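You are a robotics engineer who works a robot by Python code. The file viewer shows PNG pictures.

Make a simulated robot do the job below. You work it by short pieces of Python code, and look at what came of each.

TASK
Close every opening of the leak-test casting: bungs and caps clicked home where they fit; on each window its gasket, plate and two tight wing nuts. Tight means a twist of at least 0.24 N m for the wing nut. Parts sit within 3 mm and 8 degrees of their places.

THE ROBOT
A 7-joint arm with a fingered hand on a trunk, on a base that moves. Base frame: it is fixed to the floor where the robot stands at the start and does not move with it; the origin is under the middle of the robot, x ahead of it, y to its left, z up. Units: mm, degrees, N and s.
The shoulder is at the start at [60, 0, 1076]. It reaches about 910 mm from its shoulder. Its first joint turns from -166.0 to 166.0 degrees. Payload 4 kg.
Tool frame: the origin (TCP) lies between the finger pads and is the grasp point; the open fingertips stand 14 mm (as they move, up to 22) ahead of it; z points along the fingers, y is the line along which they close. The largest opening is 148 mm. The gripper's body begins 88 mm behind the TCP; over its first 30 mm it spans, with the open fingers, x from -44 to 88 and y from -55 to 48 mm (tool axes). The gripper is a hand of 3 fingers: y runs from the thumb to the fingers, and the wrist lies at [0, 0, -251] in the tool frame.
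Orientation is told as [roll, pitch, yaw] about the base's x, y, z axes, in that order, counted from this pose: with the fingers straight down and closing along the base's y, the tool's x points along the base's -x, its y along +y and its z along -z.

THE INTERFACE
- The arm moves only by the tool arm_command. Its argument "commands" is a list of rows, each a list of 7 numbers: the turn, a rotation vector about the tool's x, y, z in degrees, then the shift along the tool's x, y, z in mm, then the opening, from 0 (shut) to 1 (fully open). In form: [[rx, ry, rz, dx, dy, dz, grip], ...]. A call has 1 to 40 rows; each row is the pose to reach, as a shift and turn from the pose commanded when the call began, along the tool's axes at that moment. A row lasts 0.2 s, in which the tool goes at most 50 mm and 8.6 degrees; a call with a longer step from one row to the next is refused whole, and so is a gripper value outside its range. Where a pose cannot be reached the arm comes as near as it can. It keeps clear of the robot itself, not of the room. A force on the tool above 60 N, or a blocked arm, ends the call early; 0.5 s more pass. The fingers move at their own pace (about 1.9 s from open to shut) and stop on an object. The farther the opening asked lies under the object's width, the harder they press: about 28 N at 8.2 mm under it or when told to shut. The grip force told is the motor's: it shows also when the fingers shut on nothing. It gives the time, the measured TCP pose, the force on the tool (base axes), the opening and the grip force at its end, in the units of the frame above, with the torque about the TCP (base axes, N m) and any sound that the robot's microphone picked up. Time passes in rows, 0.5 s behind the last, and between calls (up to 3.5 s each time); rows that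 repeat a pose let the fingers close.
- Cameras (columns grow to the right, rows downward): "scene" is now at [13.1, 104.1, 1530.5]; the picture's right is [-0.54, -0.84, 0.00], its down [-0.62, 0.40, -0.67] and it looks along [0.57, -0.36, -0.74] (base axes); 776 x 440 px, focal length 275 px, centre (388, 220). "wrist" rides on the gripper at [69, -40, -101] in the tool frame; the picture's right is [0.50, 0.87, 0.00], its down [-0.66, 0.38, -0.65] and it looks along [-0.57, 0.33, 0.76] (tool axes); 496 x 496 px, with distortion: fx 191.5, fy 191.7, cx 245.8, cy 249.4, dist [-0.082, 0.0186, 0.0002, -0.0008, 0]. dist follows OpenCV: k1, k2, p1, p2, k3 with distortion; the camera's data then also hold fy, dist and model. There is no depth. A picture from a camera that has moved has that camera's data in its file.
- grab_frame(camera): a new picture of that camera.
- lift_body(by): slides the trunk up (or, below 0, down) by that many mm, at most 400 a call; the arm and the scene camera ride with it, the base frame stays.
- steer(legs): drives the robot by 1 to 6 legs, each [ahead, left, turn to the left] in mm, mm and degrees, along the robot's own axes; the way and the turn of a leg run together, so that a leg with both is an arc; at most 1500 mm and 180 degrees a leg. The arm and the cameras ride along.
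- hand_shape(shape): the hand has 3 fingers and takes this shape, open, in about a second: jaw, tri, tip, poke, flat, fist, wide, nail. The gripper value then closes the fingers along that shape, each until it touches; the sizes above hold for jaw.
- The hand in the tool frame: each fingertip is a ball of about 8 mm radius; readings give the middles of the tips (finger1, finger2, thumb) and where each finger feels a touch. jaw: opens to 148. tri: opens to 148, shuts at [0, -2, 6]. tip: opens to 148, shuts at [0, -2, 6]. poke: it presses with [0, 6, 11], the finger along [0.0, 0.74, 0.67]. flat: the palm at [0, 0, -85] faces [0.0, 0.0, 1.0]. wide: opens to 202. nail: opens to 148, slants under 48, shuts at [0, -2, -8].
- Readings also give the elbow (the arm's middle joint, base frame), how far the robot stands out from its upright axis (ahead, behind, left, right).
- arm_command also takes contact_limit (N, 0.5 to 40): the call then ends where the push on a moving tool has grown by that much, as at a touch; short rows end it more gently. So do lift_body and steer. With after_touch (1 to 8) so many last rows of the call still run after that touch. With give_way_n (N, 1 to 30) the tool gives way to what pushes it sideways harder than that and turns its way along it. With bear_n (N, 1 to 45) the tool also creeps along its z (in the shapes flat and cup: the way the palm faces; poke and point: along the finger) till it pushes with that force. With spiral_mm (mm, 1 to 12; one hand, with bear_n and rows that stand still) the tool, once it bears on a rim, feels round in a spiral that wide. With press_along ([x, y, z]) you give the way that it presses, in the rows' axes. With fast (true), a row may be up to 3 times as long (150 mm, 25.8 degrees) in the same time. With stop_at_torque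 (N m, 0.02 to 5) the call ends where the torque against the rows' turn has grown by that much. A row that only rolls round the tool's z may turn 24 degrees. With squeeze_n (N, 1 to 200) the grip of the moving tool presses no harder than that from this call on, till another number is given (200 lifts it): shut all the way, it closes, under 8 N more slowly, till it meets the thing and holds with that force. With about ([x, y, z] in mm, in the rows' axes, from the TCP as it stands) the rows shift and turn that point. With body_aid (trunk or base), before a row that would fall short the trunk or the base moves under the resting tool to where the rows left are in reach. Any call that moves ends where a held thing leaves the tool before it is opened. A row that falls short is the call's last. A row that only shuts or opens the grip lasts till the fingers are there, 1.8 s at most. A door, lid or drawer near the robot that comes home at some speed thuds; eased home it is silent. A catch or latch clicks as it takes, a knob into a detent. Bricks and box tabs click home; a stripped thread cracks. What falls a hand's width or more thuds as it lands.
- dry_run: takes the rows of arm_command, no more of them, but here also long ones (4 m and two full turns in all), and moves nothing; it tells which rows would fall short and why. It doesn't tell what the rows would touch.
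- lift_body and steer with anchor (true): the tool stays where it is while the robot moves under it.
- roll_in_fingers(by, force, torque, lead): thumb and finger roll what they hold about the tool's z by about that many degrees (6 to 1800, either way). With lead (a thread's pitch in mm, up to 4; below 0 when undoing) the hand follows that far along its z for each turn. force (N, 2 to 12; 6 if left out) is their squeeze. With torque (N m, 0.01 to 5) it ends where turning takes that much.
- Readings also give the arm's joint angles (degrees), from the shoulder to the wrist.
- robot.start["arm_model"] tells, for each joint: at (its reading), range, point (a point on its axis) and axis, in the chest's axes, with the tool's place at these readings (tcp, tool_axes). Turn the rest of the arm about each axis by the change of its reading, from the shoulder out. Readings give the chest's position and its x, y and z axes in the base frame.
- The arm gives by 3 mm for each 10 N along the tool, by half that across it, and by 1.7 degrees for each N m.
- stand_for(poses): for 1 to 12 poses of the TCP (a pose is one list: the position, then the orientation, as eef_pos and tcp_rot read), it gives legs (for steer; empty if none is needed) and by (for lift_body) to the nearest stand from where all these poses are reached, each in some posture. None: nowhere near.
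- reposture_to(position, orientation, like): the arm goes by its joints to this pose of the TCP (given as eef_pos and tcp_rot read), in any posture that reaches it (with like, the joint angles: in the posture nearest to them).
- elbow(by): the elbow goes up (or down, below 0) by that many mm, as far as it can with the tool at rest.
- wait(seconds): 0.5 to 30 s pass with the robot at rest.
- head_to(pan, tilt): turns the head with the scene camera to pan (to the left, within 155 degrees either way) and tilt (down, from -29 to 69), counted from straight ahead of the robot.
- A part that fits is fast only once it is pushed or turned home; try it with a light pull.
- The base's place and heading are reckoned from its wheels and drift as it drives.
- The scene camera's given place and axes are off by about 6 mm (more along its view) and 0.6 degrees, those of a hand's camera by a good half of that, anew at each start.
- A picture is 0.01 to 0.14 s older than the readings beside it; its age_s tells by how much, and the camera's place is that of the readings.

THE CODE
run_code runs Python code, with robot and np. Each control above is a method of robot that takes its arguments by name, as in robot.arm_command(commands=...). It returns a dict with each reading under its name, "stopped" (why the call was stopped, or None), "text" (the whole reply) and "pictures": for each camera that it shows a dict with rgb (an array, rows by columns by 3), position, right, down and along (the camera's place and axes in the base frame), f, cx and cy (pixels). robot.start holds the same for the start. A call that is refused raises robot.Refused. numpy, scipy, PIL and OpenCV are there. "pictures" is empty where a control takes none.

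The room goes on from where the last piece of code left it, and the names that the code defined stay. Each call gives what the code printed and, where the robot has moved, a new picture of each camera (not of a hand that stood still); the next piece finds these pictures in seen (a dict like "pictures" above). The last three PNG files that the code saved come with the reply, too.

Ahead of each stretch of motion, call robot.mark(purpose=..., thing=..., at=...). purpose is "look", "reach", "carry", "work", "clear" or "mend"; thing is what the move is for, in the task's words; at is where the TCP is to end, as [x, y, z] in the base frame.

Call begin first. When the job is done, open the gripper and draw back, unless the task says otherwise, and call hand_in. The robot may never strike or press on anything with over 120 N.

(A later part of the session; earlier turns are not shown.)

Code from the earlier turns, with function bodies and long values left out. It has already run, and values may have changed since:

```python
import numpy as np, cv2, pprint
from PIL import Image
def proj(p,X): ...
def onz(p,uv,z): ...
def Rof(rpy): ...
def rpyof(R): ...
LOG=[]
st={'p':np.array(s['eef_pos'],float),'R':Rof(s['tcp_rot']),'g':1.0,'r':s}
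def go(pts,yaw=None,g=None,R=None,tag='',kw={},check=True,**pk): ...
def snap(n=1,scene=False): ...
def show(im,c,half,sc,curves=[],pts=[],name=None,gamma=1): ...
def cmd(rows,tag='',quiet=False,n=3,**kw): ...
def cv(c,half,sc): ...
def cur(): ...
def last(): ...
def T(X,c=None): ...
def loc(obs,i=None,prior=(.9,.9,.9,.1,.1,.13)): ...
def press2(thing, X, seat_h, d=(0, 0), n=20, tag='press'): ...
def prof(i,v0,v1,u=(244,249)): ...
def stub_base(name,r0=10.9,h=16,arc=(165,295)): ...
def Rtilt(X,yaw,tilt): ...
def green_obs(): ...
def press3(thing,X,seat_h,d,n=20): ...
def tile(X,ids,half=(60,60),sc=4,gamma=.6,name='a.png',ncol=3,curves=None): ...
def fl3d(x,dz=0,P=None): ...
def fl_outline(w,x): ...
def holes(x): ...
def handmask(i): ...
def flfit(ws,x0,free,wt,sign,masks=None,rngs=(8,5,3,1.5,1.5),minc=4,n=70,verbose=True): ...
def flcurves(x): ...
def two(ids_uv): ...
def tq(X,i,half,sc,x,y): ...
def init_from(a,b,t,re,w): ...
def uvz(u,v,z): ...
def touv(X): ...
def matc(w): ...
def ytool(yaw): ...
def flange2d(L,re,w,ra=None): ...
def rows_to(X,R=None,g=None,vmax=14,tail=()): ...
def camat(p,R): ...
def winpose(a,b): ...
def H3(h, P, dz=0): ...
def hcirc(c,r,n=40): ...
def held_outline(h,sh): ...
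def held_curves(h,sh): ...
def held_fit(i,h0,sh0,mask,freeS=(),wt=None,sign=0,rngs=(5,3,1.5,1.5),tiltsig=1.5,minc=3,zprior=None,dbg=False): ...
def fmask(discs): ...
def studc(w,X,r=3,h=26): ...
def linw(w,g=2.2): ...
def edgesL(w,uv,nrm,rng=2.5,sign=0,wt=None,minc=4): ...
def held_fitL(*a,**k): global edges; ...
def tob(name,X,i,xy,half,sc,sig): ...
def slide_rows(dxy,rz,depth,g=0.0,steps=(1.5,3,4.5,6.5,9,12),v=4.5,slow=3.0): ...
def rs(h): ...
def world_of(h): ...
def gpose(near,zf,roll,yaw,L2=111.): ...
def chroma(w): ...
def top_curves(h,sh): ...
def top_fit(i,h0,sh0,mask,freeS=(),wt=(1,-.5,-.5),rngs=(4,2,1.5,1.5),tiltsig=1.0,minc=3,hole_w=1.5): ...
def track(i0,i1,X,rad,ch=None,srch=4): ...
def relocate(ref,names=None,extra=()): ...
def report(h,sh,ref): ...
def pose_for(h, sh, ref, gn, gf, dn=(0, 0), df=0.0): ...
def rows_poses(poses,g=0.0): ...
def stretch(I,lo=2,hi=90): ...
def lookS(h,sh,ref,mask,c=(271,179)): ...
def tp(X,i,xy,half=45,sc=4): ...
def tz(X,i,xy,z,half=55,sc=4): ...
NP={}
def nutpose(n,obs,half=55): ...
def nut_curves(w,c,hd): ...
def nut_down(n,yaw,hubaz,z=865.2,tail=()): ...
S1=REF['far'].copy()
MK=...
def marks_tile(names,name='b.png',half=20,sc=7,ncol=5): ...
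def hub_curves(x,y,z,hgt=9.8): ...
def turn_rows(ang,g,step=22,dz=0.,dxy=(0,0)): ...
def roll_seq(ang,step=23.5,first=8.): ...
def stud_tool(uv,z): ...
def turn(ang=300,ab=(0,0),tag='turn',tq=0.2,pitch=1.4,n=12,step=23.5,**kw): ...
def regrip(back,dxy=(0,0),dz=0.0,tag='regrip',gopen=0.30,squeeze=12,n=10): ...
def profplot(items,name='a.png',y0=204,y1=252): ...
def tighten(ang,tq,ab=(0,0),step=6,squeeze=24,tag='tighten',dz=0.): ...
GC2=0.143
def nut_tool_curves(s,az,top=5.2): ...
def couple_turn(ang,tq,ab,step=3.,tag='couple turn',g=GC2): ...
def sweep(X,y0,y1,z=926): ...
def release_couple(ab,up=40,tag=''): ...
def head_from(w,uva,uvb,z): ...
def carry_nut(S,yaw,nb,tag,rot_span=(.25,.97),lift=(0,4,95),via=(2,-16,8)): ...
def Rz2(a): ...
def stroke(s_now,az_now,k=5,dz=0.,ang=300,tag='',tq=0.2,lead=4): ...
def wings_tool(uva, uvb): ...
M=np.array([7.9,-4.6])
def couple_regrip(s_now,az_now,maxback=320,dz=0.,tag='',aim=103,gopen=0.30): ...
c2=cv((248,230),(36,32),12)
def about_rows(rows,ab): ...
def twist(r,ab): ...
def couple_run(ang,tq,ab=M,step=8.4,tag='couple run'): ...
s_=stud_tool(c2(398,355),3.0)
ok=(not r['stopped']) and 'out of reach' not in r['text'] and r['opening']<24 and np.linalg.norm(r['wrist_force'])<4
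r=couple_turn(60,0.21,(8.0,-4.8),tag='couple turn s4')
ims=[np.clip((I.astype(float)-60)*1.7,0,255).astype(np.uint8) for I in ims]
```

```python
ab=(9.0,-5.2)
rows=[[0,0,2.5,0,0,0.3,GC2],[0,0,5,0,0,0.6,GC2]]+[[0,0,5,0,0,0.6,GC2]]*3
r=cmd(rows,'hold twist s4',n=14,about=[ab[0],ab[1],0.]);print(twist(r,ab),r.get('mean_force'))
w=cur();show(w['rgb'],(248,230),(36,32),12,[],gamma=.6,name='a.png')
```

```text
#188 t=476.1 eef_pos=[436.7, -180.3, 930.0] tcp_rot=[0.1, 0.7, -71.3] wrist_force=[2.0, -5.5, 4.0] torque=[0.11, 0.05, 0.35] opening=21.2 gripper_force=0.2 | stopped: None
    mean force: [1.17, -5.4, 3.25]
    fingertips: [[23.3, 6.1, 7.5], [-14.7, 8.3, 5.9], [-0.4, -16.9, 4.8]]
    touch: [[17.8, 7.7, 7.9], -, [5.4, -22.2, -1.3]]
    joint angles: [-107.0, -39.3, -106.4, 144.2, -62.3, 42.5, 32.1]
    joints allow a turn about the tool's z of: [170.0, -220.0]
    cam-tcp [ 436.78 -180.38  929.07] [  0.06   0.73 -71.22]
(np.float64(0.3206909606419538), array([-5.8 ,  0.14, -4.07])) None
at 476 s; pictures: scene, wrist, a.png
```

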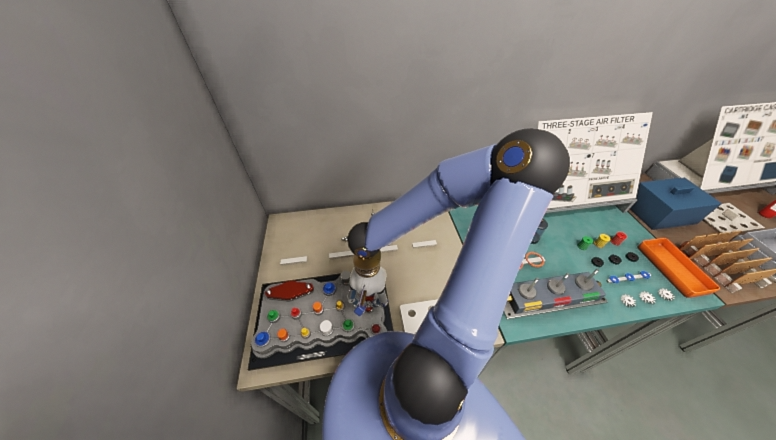

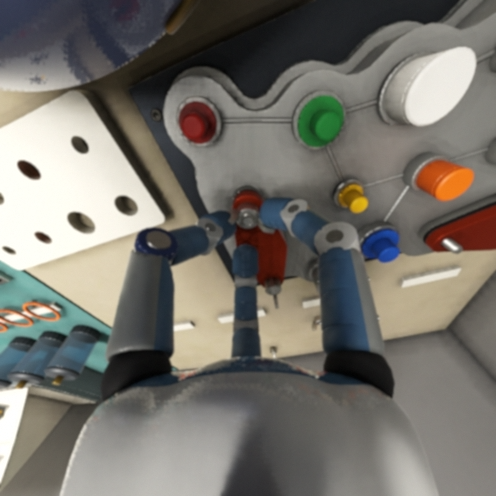

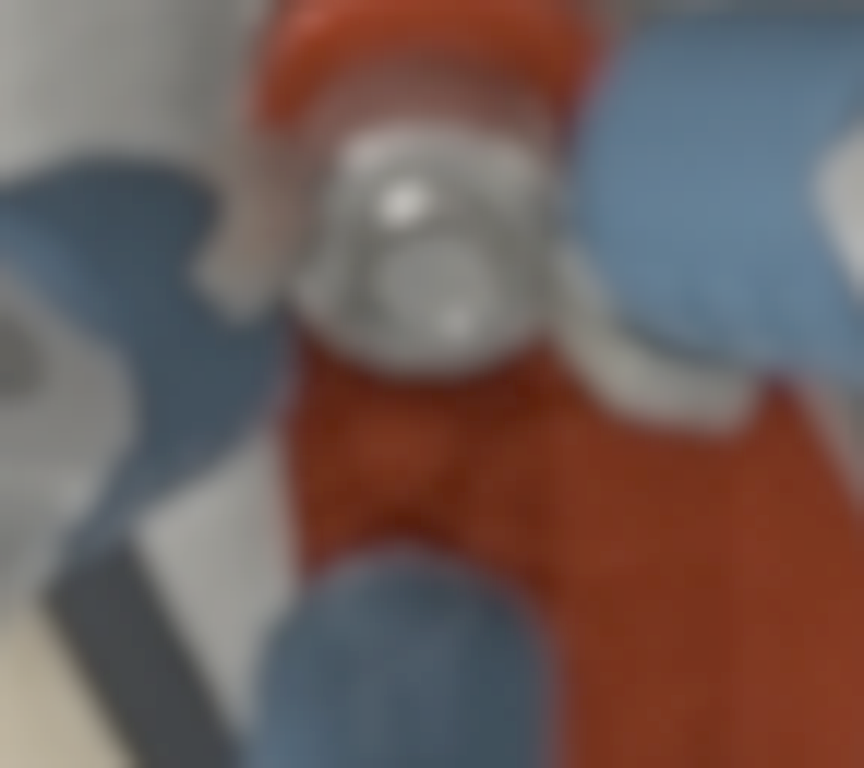

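```python
r=release_couple((9,-5),tag='s4');i4=last();w=cur()
show(w['rgb'],(240,150),(90,110),4,[],gamma=.7,name='b.png')
c,hd=NP['n1'];print(c,hd)
yaw=hd-60
robot.mark(purpose='reach',thing='wing nut',at=[float(c[0]),float(c[1]),865.2])
hov=np.r_[c[:2],894.]
r=go([st['p']+np.array([150,-20,4.]),hov+[-18,4,52],hov],yaw=yaw,g=0.27,tag='hover nut n1',kw=dict(n=20),vmax=36,wmax=8.4,blend=55,rot_span=(0.03,.85))
w=cur();print(st['p'],'nut in tool',T(c));uv=np.round(proj(w,c)[0]);cN=cv(uv,(40,40),11);print(uv)
show(w['rgb'],uv,(40,40),11,nut_curves(w,c,hd),gamma=.7,name='a.png')
```

```text
#189 t=478.0 eef_pos=[440.2, -175.5, 970.0] tcp_rot=[0.3, 0.5, -46.0] wrist_force=[-0.7, -0.4, -0.3] torque=[-0.01, -0.02, 0.0] opening=40.7 gripper_force=0.0 | stopped: None
    fingertips: [[24.4, 14.2, 5.5], [-24.0, 13.7, 6.1], [0.7, -28.5, 6.3]]
    joint angles: [-99.4, -41.7, -92.7, 142.6, -56.6, 51.9, 4.7]
    joints allow a turn about the tool's z of: [210.0, -190.0]
    cam-tcp [ 438.92 -174.18  969.16] [  0.28   0.53 -45.97]
[ 714.7 -241.7  860.6] 95.6
#190 t=481.4 eef_pos=[713.6, -236.9, 893.7] tcp_rot=[-0.3, 0.0, 35.9] wrist_force=[-0.2, -0.7, 0.2] torque=[0.04, 0.01, -0.02] opening=40.8 gripper_force=0.1 | stopped: None
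    fingertips: [[24.4, 14.2, 5.5], [-24.0, 13.7, 6.1], [0.7, -28.5, 6.3]]
    joint angles: [-134.8, -72.2, -113.8, 80.7, -67.7, 70.7, -98.1]
    joints allow a turn about the tool's z of: [280.0, -70.0]
    cam-tcp [ 711.51 -236.4   893.35] [-0.33  0.1  35.92]
[ 713.41 -240.27  893.53] nut in tool [-0.24 -1.74 32.94]
[244. 215.]
at 481 s; pictures: scene, wrist, b.png, a.png
```

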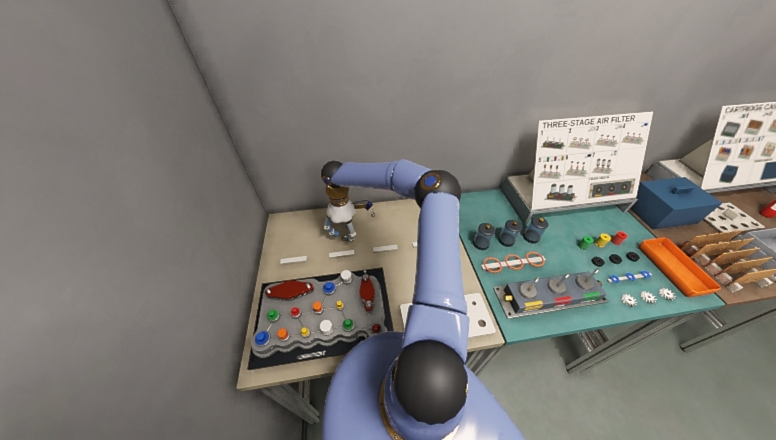

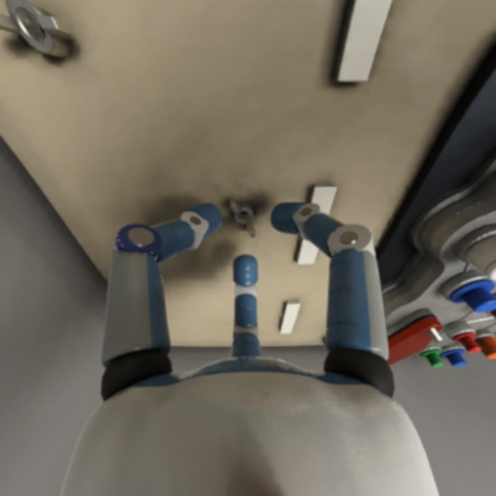

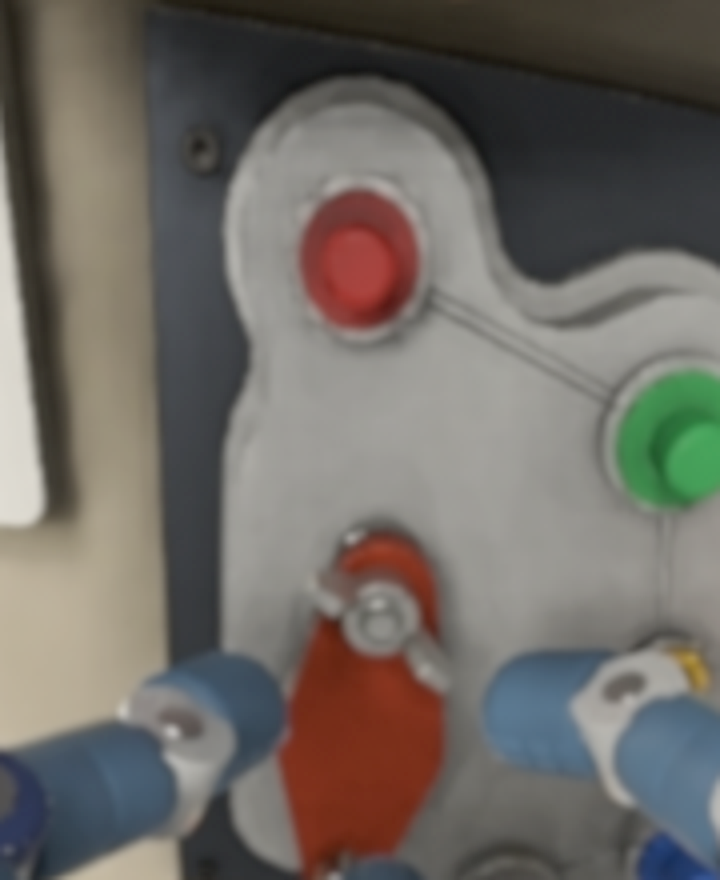

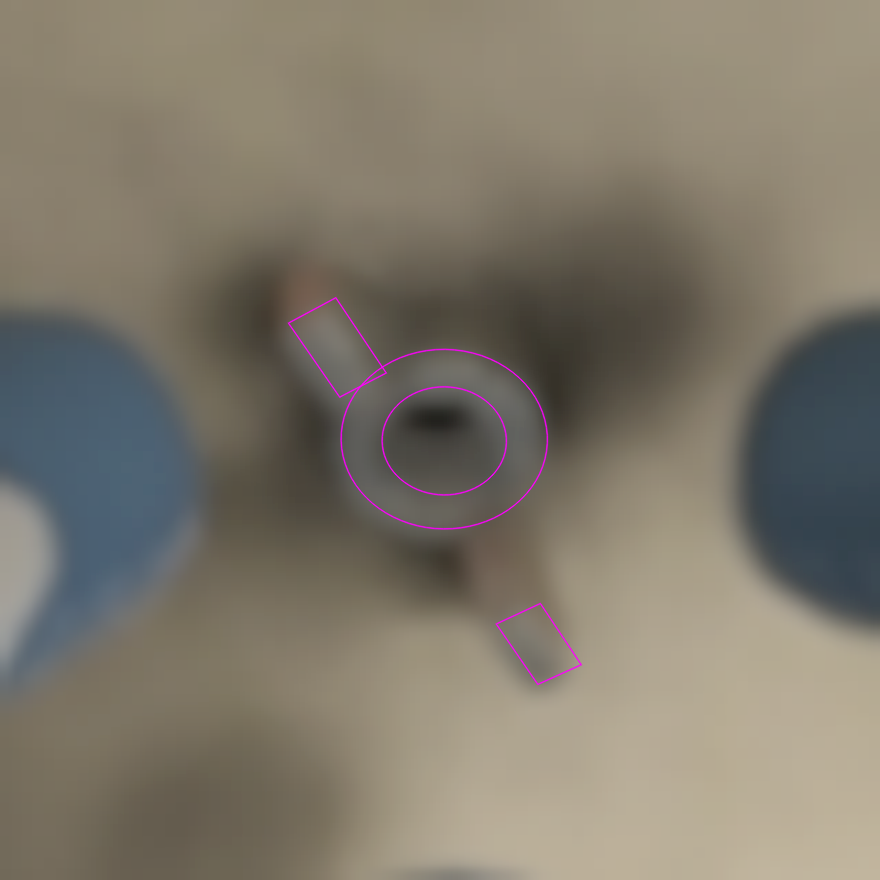

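```python
w=cur();cn=onz(w,cN(438,449),860.6);print(cn,NP['n1'][0],head_from(w,cN(330,355),cN(535,650),869.3))
c2_,hd2=NP['n2'];uv2=np.round(proj(w,c2_)[0]);print(uv2)
show(w['rgb'],(44,40),(44,40),9,nut_curves(w,c2_,hd2),gamma=.7,name='b.png')
NP['n1']=(cn,95.6)
r=nut_down('n1',35.6,30)
```

```text
[ 715.37 -241.27  860.6 ] [ 714.7 -241.7  860.6] 96.03783903721143
[32. 26.]
[-0.32 -0.05  0.01 -2.16 -2.45 28.34  0.27]
#191 t=483.0 eef_pos=[715.7, -240.5, 866.5] tcp_rot=[0.1, 0.1, 35.9] wrist_force=[0.6, 0.3, -0.5] torque=[0.0, 0.0, -0.02] opening=40.8 gripper_force=0.2 | stopped: None
    fingertips: [[24.4, 14.2, 5.5], [-24.0, 13.7, 6.1], [0.7, -28.5, 6.3]]
    joint angles: [-135.8, -75.2, -115.4, 78.7, -69.1, 69.3, -98.8]
    joints allow a turn about the tool's z of: [280.0, -70.0]
    cam-tcp [ 715.17 -239.81  865.9 ] [ 0.14  0.16 35.89]
nut in tool [-0.75  2.56  5.6 ]
at 483 s; pictures: scene, wrist, b.png, a.png
```

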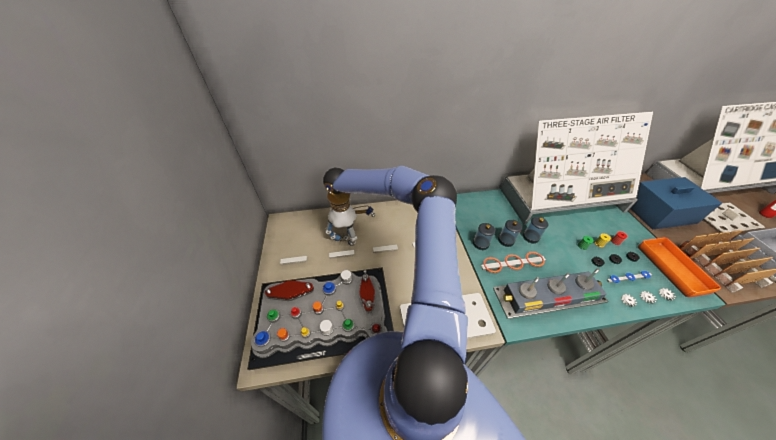

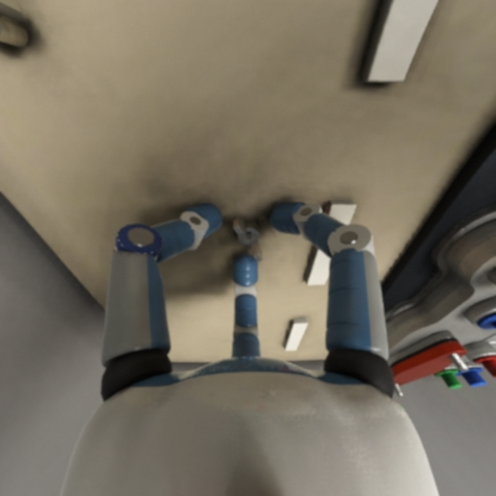

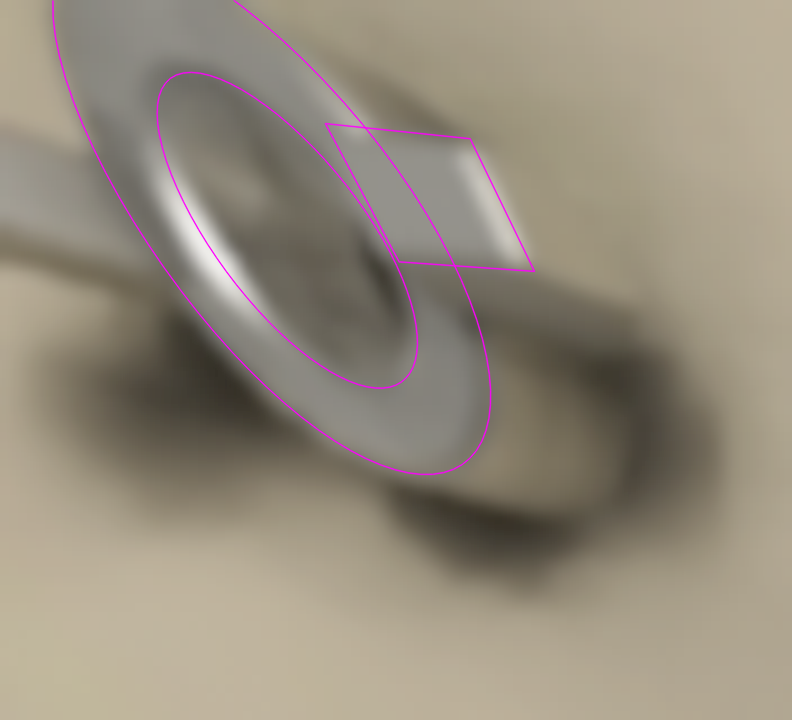

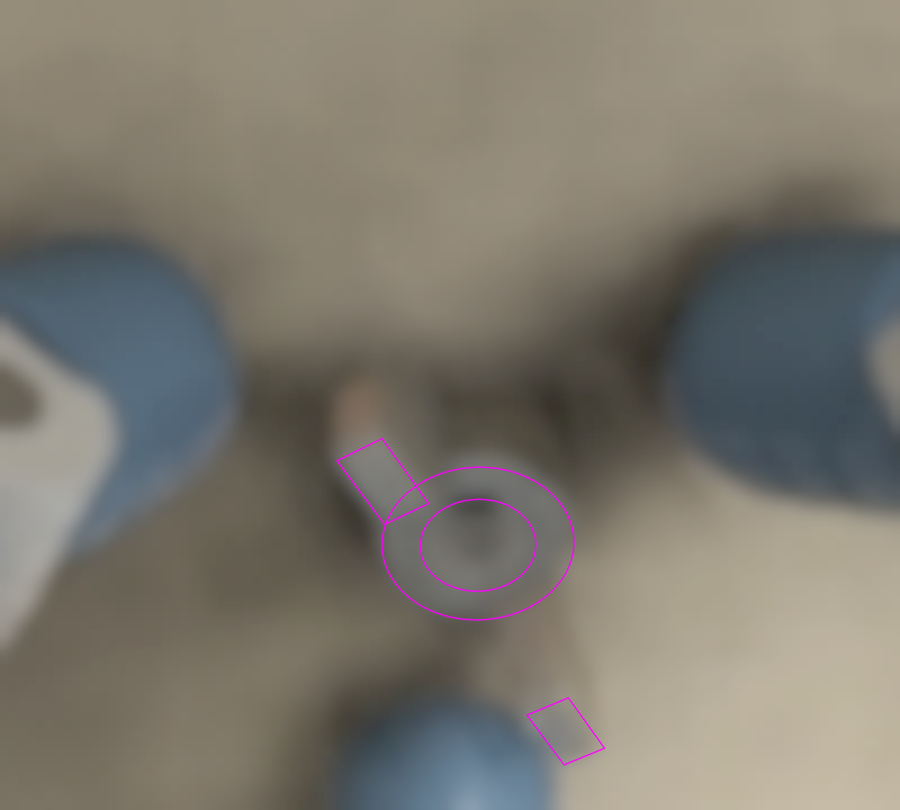

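```python
w=cur();c3=cv((246,222),(50,45),9);s_=stud_tool(c3(479,536),5.6);print(s_)
d=s_[:2]-np.array([1.1,.65]);dz=0.8
rows=[[0,0,0,float(d[0]),float(d[1]),dz,g] for g in (0.22,0.13,0.0)]
r=cmd(rows,'grip nut n1',n=14,squeeze_n=10);w=cur()
show(w['rgb'],(246,228),(36,34),12,hub_curves(1.1,.65,4.3),gamma=.55,name='a.png')
```

```text
[0.17 2.15 5.6 ]
#192 t=485.0 eef_pos=[715.3, -238.7, 864.6] tcp_rot=[0.1, 0.1, 35.9] wrist_force=[0.2, -0.8, -0.5] torque=[-0.04, -0.01, -0.01] opening=19.6 gripper_force=9.8 | stopped: None
    mean force: [-0.01, 0.21, 0.15]
    fingertips: [[12.8, 7.1, 4.3], [-12.0, 6.0, 2.7], [-0.2, -13.3, 3.5]]
    touch: [[7.5, 5.7, 3.9], [-7.0, 5.4, 4.3], [2.2, -8.3, 3.9]]
    joint angles: [-135.9, -75.3, -115.5, 78.8, -69.2, 69.1, -98.6]
    joints allow a turn about the tool's z of: [280.0, -70.0]
    cam-tcp [ 714.52 -237.48  863.63] [ 0.03  0.25 35.84]
at 485 s; pictures: scene, wrist, a.png
```

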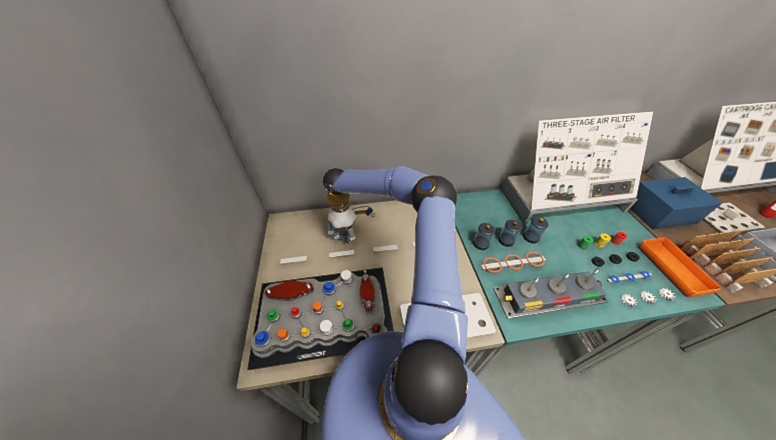

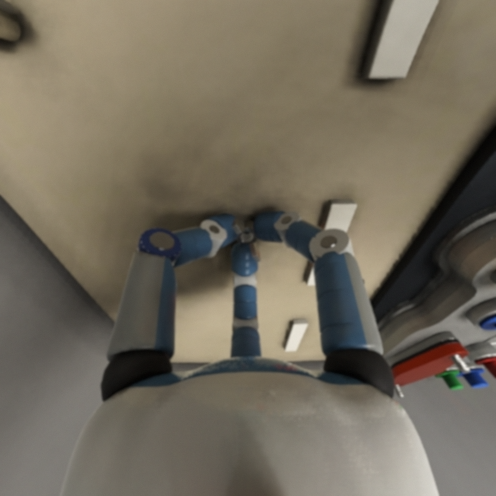

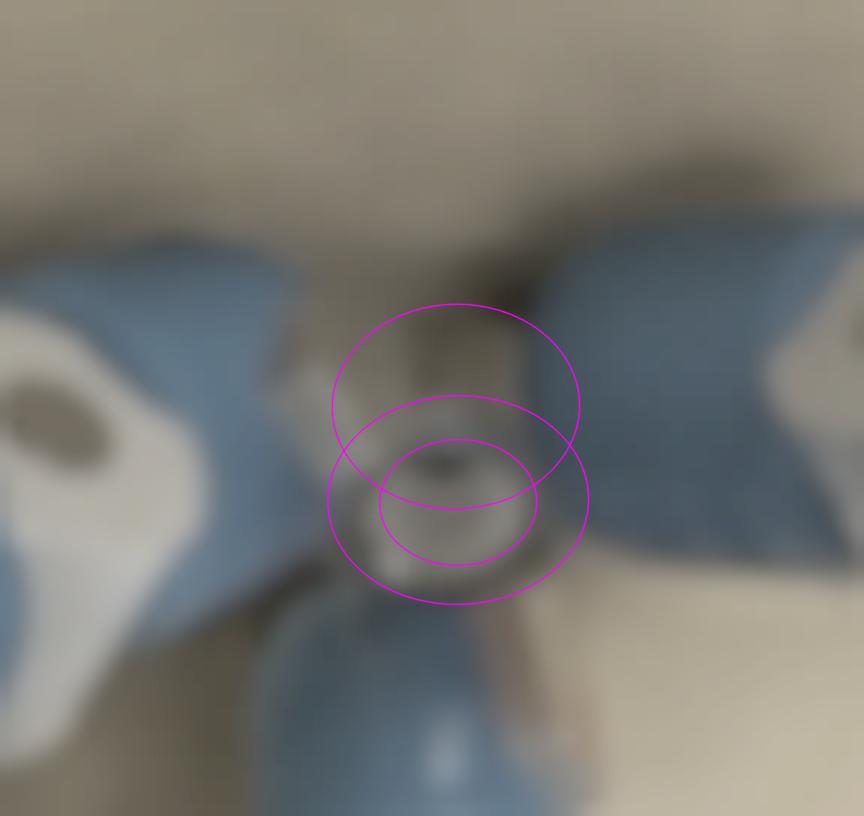

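```python
r=carry_nut(S1,150,(0.1,0.2),'carry nut n1',rot_span=(.2,.97),lift=(-2,6,95),via=(6,-16,8))
cs=marks_tile(['s1','s2','E','F','A','a','c','H','d','B'])
w=cur();print(st['p'],rpyof(st['R']))
```

```text
#193 t=489.7 eef_pos=[616.5, 49.6, 963.9] tcp_rot=[-0.2, 0.1, 150.1] wrist_force=[-0.5, 0.3, -0.2] torque=[0.03, 0.01, 0.01] opening=19.8 gripper_force=9.8 | stopped: None
    fingertips: [[12.8, 7.1, 4.3], [-11.7, 5.7, 2.5], [0.0, -14.2, 3.3]]
    touch: [[7.5, 4.3, 4.4], [-5.2, 6.1, 3.7], [2.3, -9.3, 4.0]]
    joint angles: [-155.8, -71.0, -97.0, 97.4, -72.0, 80.7, -169.7]
    joints allow a turn about the tool's z of: [350.0, 0.0]
    cam-tcp [615.63  51.35 963.82] [ -0.29   0.15 150.09]
[618.41  47.35 963.86] [ -0.25   0.13 149.8 ]
at 490 s; pictures: scene, wrist, a.png, b.png
```

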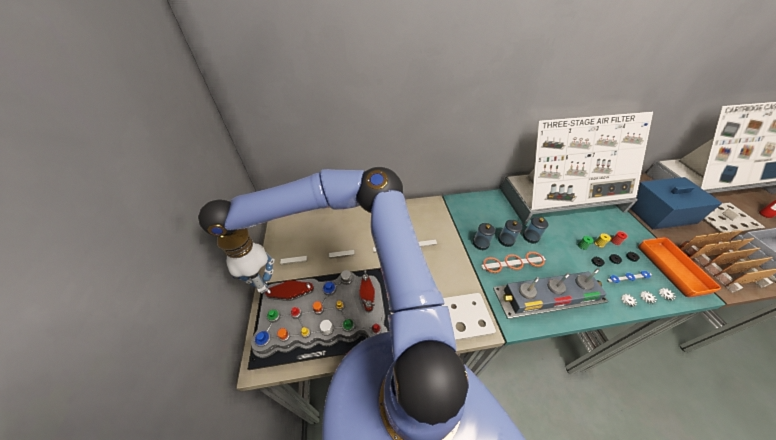

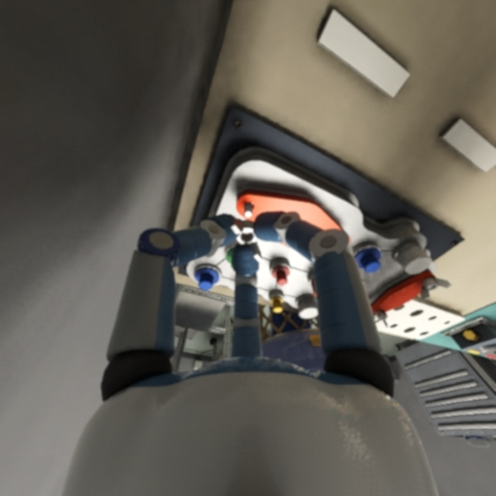

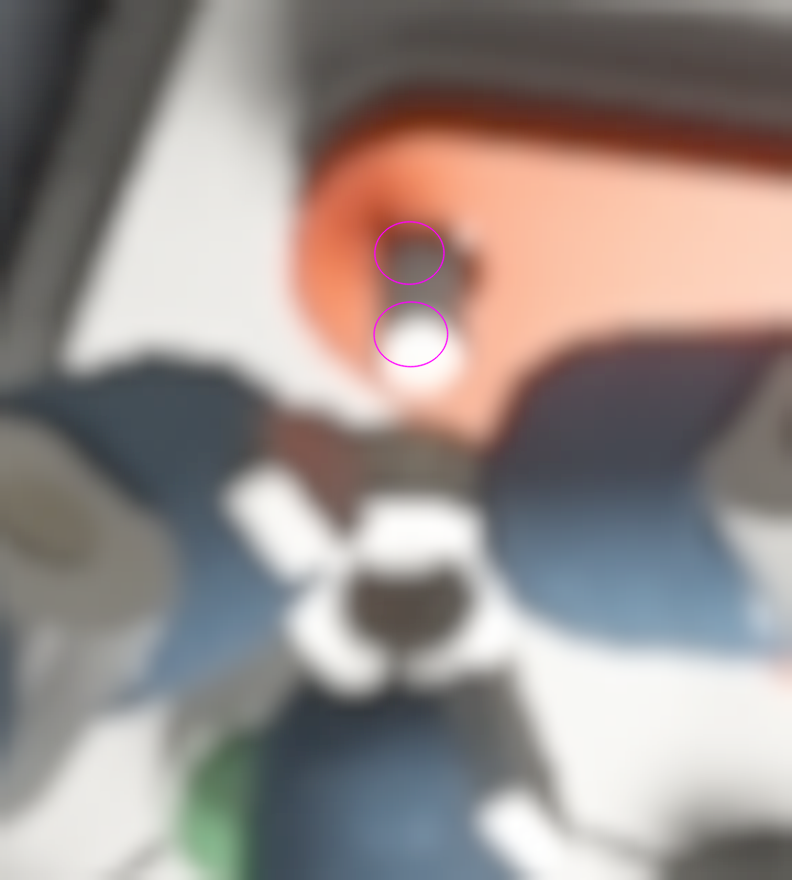

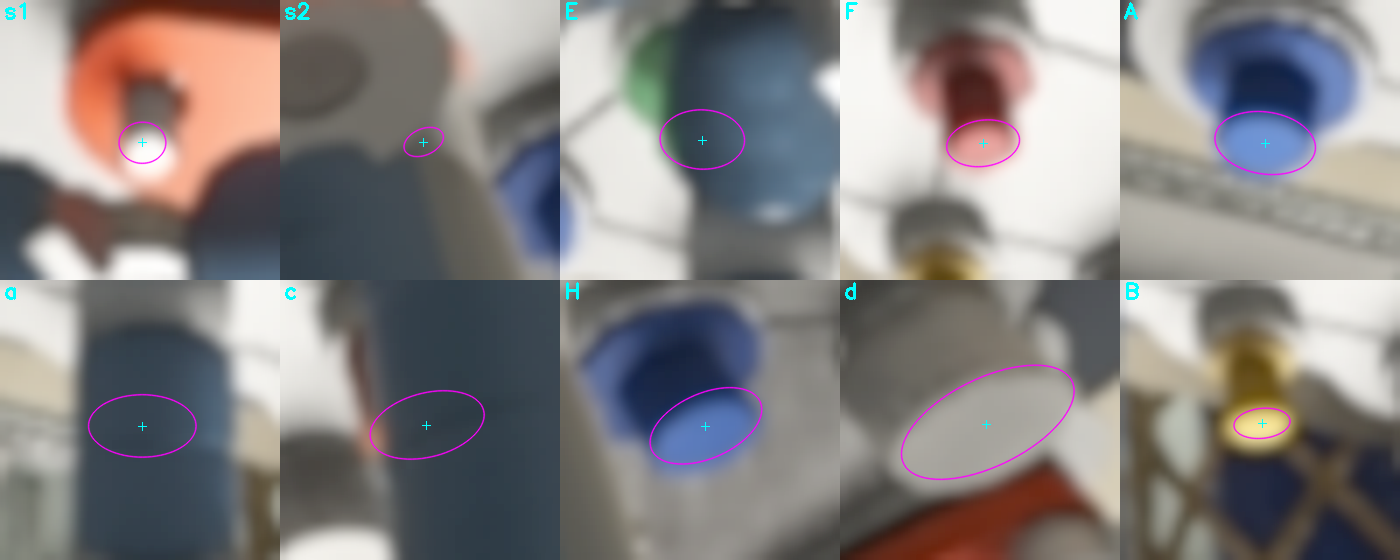

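```python
sn={'s1':(149,156),'F':(141,146),'A':(139,146),'H':(146,155),'d':(145,153),'B':(140,145)}
obs=[(MK[n][0],cs[n](*xy),0.5 if n!='s1' else 0.3) for n,xy in sn.items()]
loc(obs,prior=(1.2,1.2,1.5,.15,.15,.15))
w=cur();print(st['p'],rpyof(st['R']))
c1=cv((246,222),(36,40),11)
S1n=onz(w,c1(421,355),923.6);print('stud',S1n)
for z in (3,3.5,4,4.5): print(z,stud_tool(c1(406,597),z))
print(wings_tool(c1(282,522),c1(527,842)))
nb=stud_tool(c1(406,597),3.8)
show(w['rgb'],(246,232),(36,38),11,studc(w,S1n,2.9,13.5)+hub_curves(*nb)+nut_tool_curves(nb,117,top=8.7),gamma=1.0,name='a.png')
cs=marks_tile(['s1','F','A','H','d','B','b','s3','G','C'])
```

```text
loc [ 1.35  0.59 -0.48  0.02  0.1   0.14] res [-1.  -1.2  0.8  1.1  2.3  0.6 -0.4 -0.1 -0.3 -0.   0.5  0.7]
[619.76  47.95 963.38] [ -0.21   0.03 149.94]
stud [617.27  46.28 923.6 ]
3 [ 1.25 -0.47  3.  ]
3.5 [ 0.92 -0.27  3.5 ]
4 [ 0.6  -0.08  4.  ]
4.5 [0.27 0.12 4.5 ]
[(-6, array([1. , 0.1]), np.float64(119.1), np.float64(29.7)), (-5, array([0.2, 0.5]), np.float64(119.1), np.float64(30.0)), (-4, array([-0.5,  0.9]), np.float64(119.1), np.float64(30.3)), (-3, array([-1.2,  1.4]), np.float64(119.1), np.float64(30.6))]
at 490 s; pictures: a.png, b.png
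```

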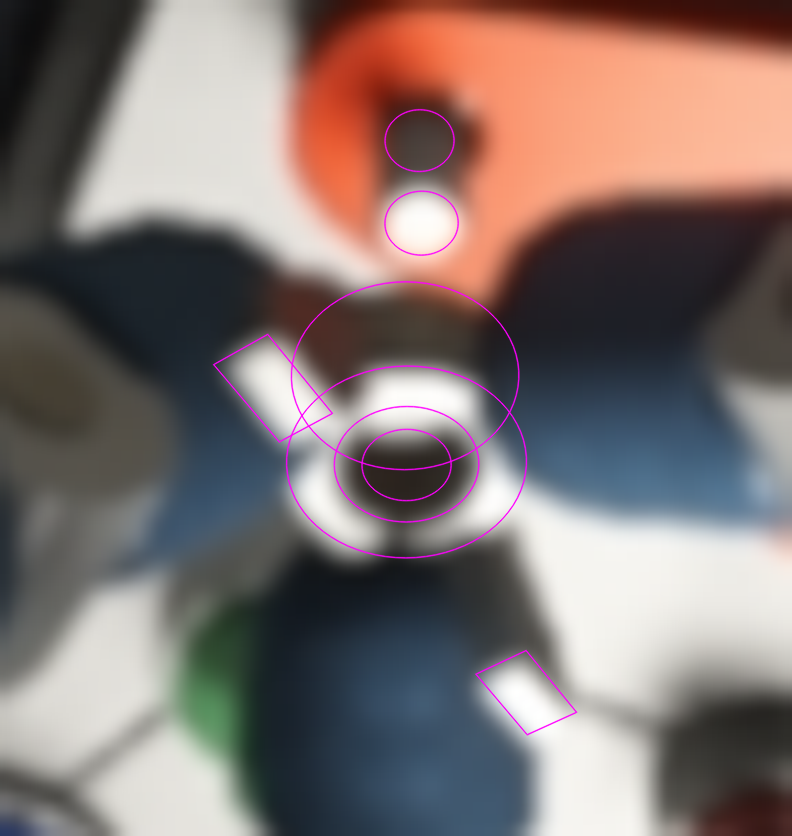

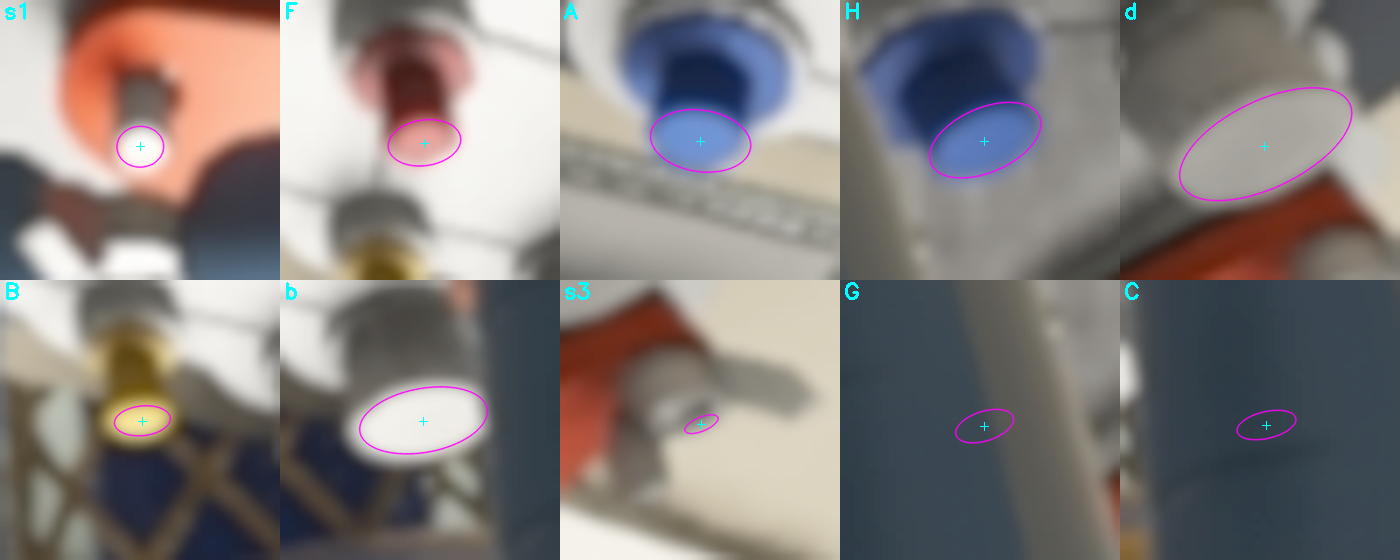

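```python
w=cur();NB=np.array([0.8,-0.25,13.6])
REFN={'i':last(),'TP':{n:(MK[n][0].copy(),r_) for n,r_ in [('F',8.5),('A',11.5),('H',11.5),('d',17),('B',8),('b',15)]}}
Rt=Rof([0,0,149.5]);p=S1n+[0,0,1.9]-Rt@NB
rows=rows_to(p,Rt,vmax=6);print(p,np.round(rows[-1],2))
r=cmd(rows,'nut over s1',n=20,contact_limit=3.0)
relocate(REFN);w=cur();print(st['p'],rpyof(st['R']),'stud in tool',T(S1n))
show(w['rgb'],(246,228),(36,34),12,studc(w,S1n,2.9,13.5)+hub_curves(NB[0],NB[1],3.8),gamma=.9,name='a.png')
cs=marks_tile(['F','A','H','d','B','b','s3','E','c','a'])
```

```text
[616.45  46.47 939.1 ] [-0.21 -0.02  0.44 -2.13  3.03 24.27  0.  ]
#194 t=491.3 eef_pos=[612.0, 49.4, 939.5] tcp_rot=[0.3, 0.0, 149.7] wrist_force=[0.4, -0.1, -0.3] torque=[0.01, -0.01, -0.01] opening=19.1 gripper_force=9.8 | stopped: None
    fingertips: [[12.8, 7.1, 4.3], [-11.7, 5.7, 2.5], [0.0, -14.2, 3.3]]
    touch: [[8.0, 3.9, 4.6], [-5.4, 6.1, 3.2], [2.2, -8.7, 3.5]]
    joint angles: [-155.9, -72.6, -99.3, 98.9, -73.9, 78.6, -168.2]
    joints allow a turn about the tool's z of: [350.0, 0.0]
    cam-tcp [611.07  48.74 938.6 ] [  0.02   0.09 149.79]
skip d 0.68
skip d 0.68
loc [ 1.09 -0.14 -0.9   0.01 -0.04  0.06] res [ 0.1  1.4 -0.6 -0.8 -0.4 -0.2 -0.2 -0.3  4.  -0.7]
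[614.96  45.83 938.15] [  0.13   0.07 149.51] stud in tool [ 1.74 -1.58 14.55]
at 491 s; pictures: scene, wrist, a.png, b.png
```

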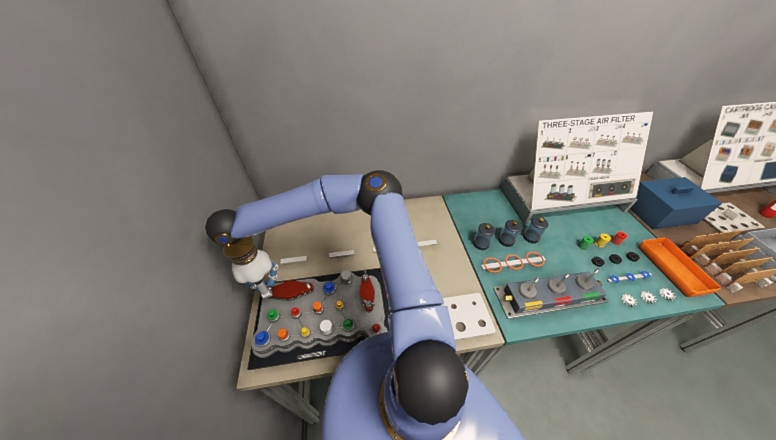

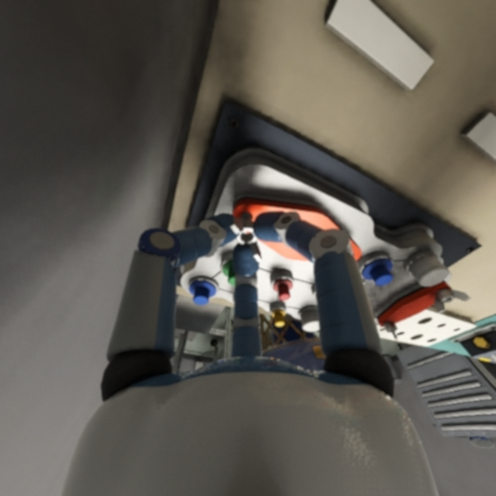

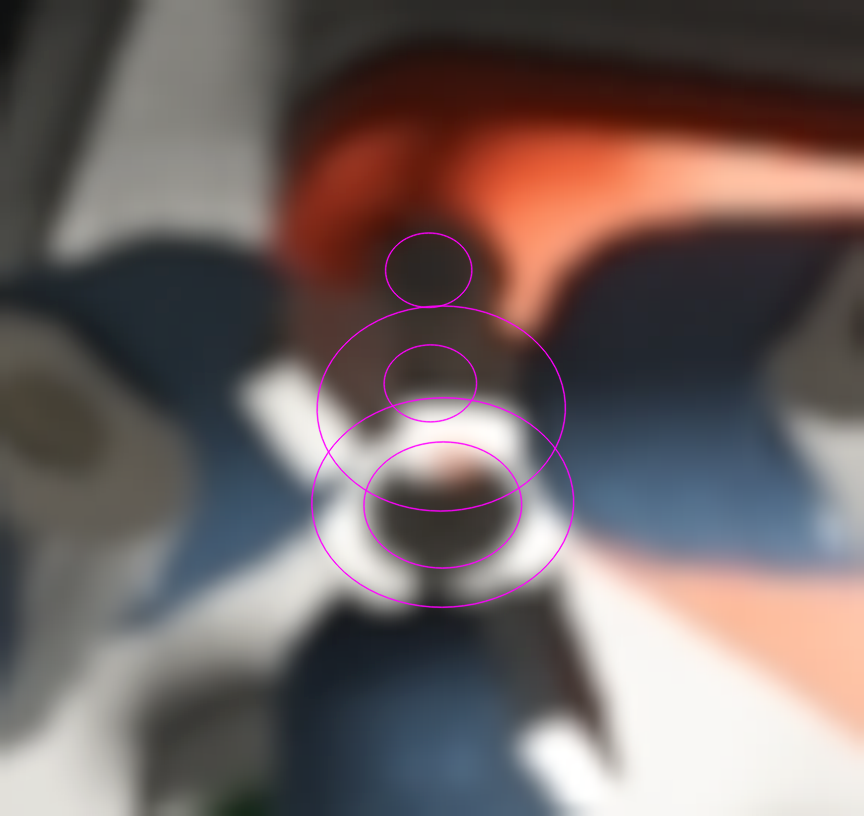

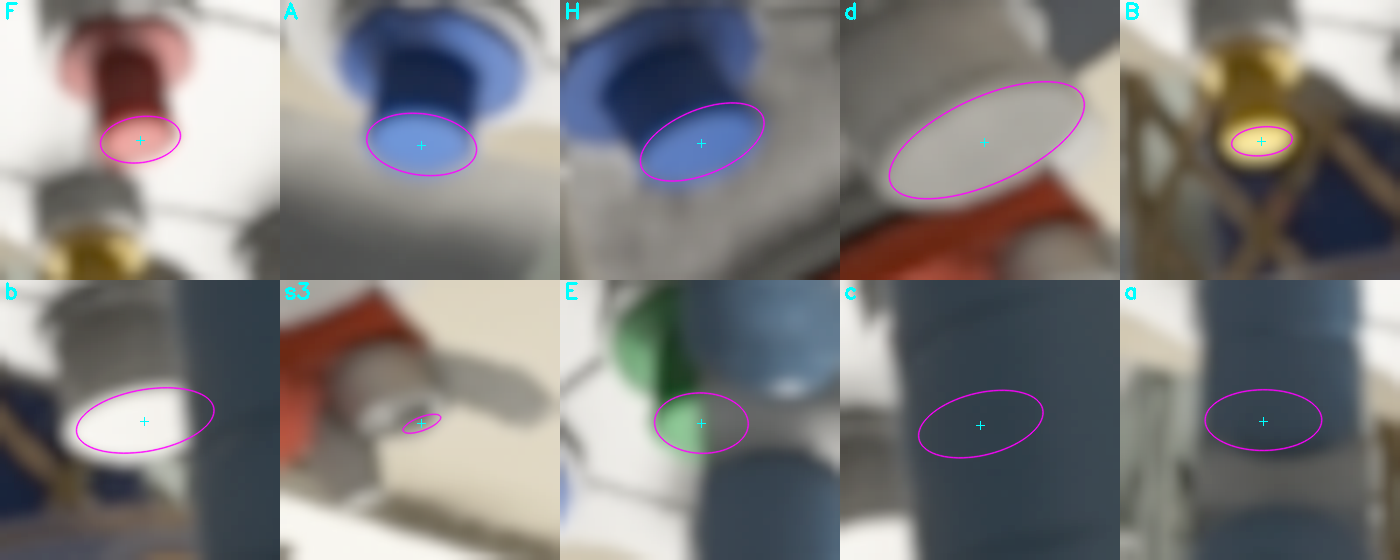

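```python
d=np.array([1.0,-0.85])
rows=[[0,0,0,float(d[0]),float(d[1]),0.0,0.],[0,0,0,float(d[0]),float(d[1]),0.7,0.]]+[[0,0,0,float(d[0]),float(d[1]),float(z),0.] for z in np.arange(2.1,12.1,1.4)]
r=cmd(rows,'nut on s1',n=20,contact_limit=3.0)
relocate(REFN,names=['F','A','H','B','d']);w=cur();print(st['p'],rpyof(st['R']),'stud in tool',T(S1n),'F',st['R'].T@np.array(r['wrist_force']))
show(w['rgb'],(246,232),(36,34),12,studc(w,S1n,2.9,13.5)+hub_curves(NB[0],NB[1],3.8),gamma=.9,name='a.png')
```

```text
#195 t=492.8 eef_pos=[615.8, 47.2, 937.6] tcp_rot=[0.3, -0.1, 149.7] wrist_force=[-2.1, 1.7, 2.1] torque=[0.04, 0.01, -0.02] opening=18.6 gripper_force=10.2 | stopped: stopped in row 5: the force on the tool changed by as much as was asked; the commanded pose now lies on the row's line, as far along as the tool got
    fingertips: [[11.4, 6.9, 3.7], [-10.7, 6.0, 3.7], [0.0, -14.2, 3.3]]
    touch: [[7.2, 4.6, 3.9], [-6.6, 6.7, 3.8], [2.9, -8.4, 4.0]]
    joint angles: [-156.0, -72.9, -99.5, 98.3, -74.0, 78.6, -168.7]
    joints allow a turn about the tool's z of: [350.0, 0.0]
    stopped in row 5: the force on the tool changed by as much as was asked; the commanded pose now lies on the row's line, as far along as the tool got
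    cam-tcp [614.21  48.31 937.73] [ -0.03  -0.04 149.87]
skip d 0.7
skip d 0.71
loc [ 0.43  0.77 -0.71  0.02 -0.03 -0.01] res [ 0.   2.  -0.1 -0.6 -0.  -0.7 -0.2 -0.3]
[617.77  45.41 936.96] [  0.11  -0.06 149.47] stud in tool [-0.86 -0.51 13.36] F [-2.67 -0.39 -2.1 ]
at 493 s; pictures: scene, wrist, a.png
```

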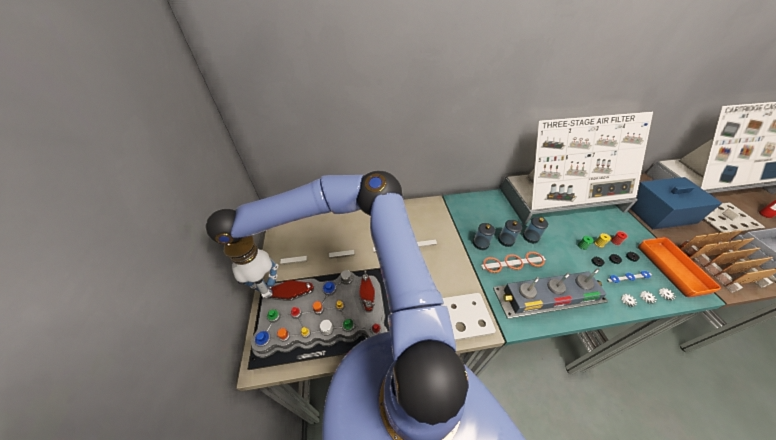

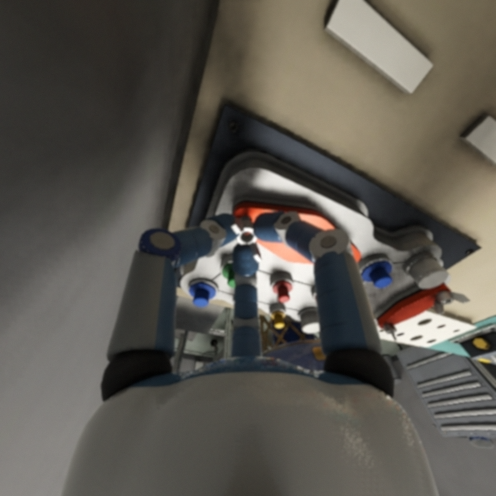

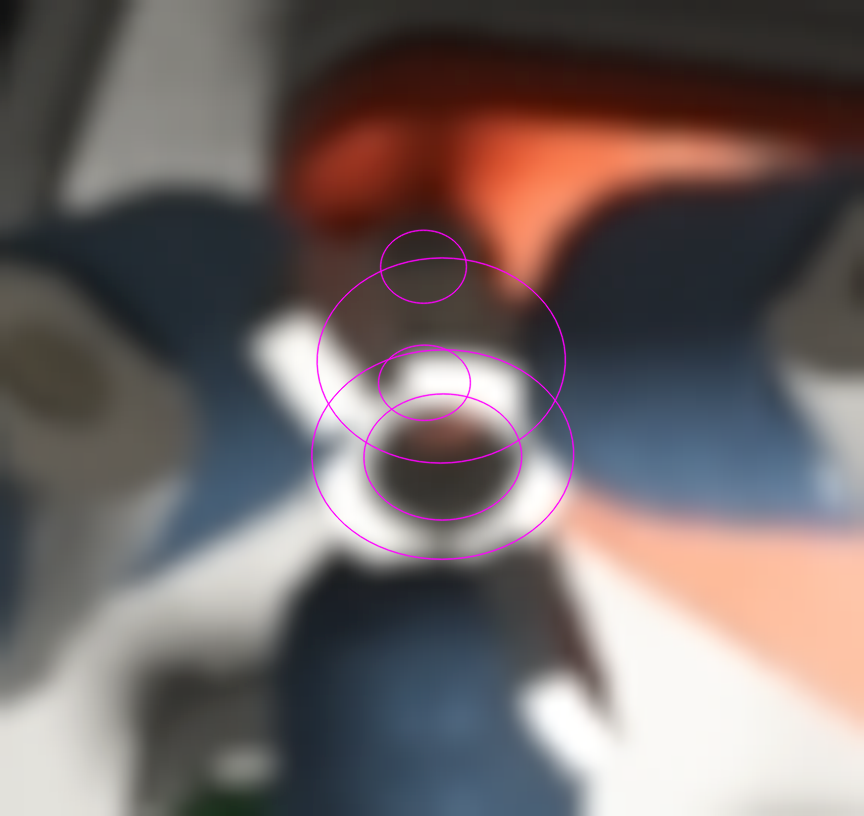

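```python
d=np.array([-1.4,-0.2])
rows=[[0,0,0,float(d[0]),float(d[1]),0.0,0.],[0,0,0,float(d[0]),float(d[1]),0.8,0.]]+[[0,0,0,float(d[0]),float(d[1]),float(z),0.] for z in np.arange(2.0,10.1,1.3)]
r=cmd(rows,'nut on s1 b',n=20,contact_limit=3.5)
relocate(REFN,names=['F','A','H','B']);w=cur();print(st['p'],rpyof(st['R']),'stud in tool',T(S1n),'F',st['R'].T@np.array(r['wrist_force']))
show(w['rgb'],(246,232),(36,34),12,studc(w,S1n,2.9,13.5)+hub_curves(NB[0],NB[1],3.8),gamma=.9,name='a.png')
```

```text
#196 t=495.3 eef_pos=[614.2, 48.2, 930.8] tcp_rot=[0.3, 0.0, 149.7] wrist_force=[-0.8, 1.8, 2.2] torque=[-0.05, 0.0, -0.04] opening=20.2 gripper_force=9.5 | stopped: stopped in row 9: the force on the tool changed by as much as was asked; the commanded pose now lies on the row's line, as far along as the tool got
    fingertips: [[11.4, 6.9, 3.7], [-11.1, 5.7, 2.5], [0.0, -12.7, 4.3]]
    touch: [[8.2, 4.6, 3.5], [-5.9, 7.1, 2.9], [3.0, -9.6, 3.7]]
    joint angles: [-156.2, -73.3, -100.2, 98.8, -74.7, 77.9, -168.0]
    joints allow a turn about the tool's z of: [350.0, 0.0]
    stopped in row 9: the force on the tool changed by as much as was asked; the commanded pose now lies on the row's line, as far along as the tool got
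    cam-tcp [612.87  49.43 929.  ] [ -0.     0.08 149.68]
skip A 0.68
skip A 0.68
loc [ 0.55  0.63 -0.76  0.05 -0.03  0.04] res [-0.2  2.   0.1 -1.  -0.2 -0.5]
[616.42  46.35 929.14] [  0.09   0.04 149.43] stud in tool [ 0.76 -0.38  5.54] F [-1.6  -1.14 -2.2 ]
at 495 s; pictures: scene, wrist, a.png
```

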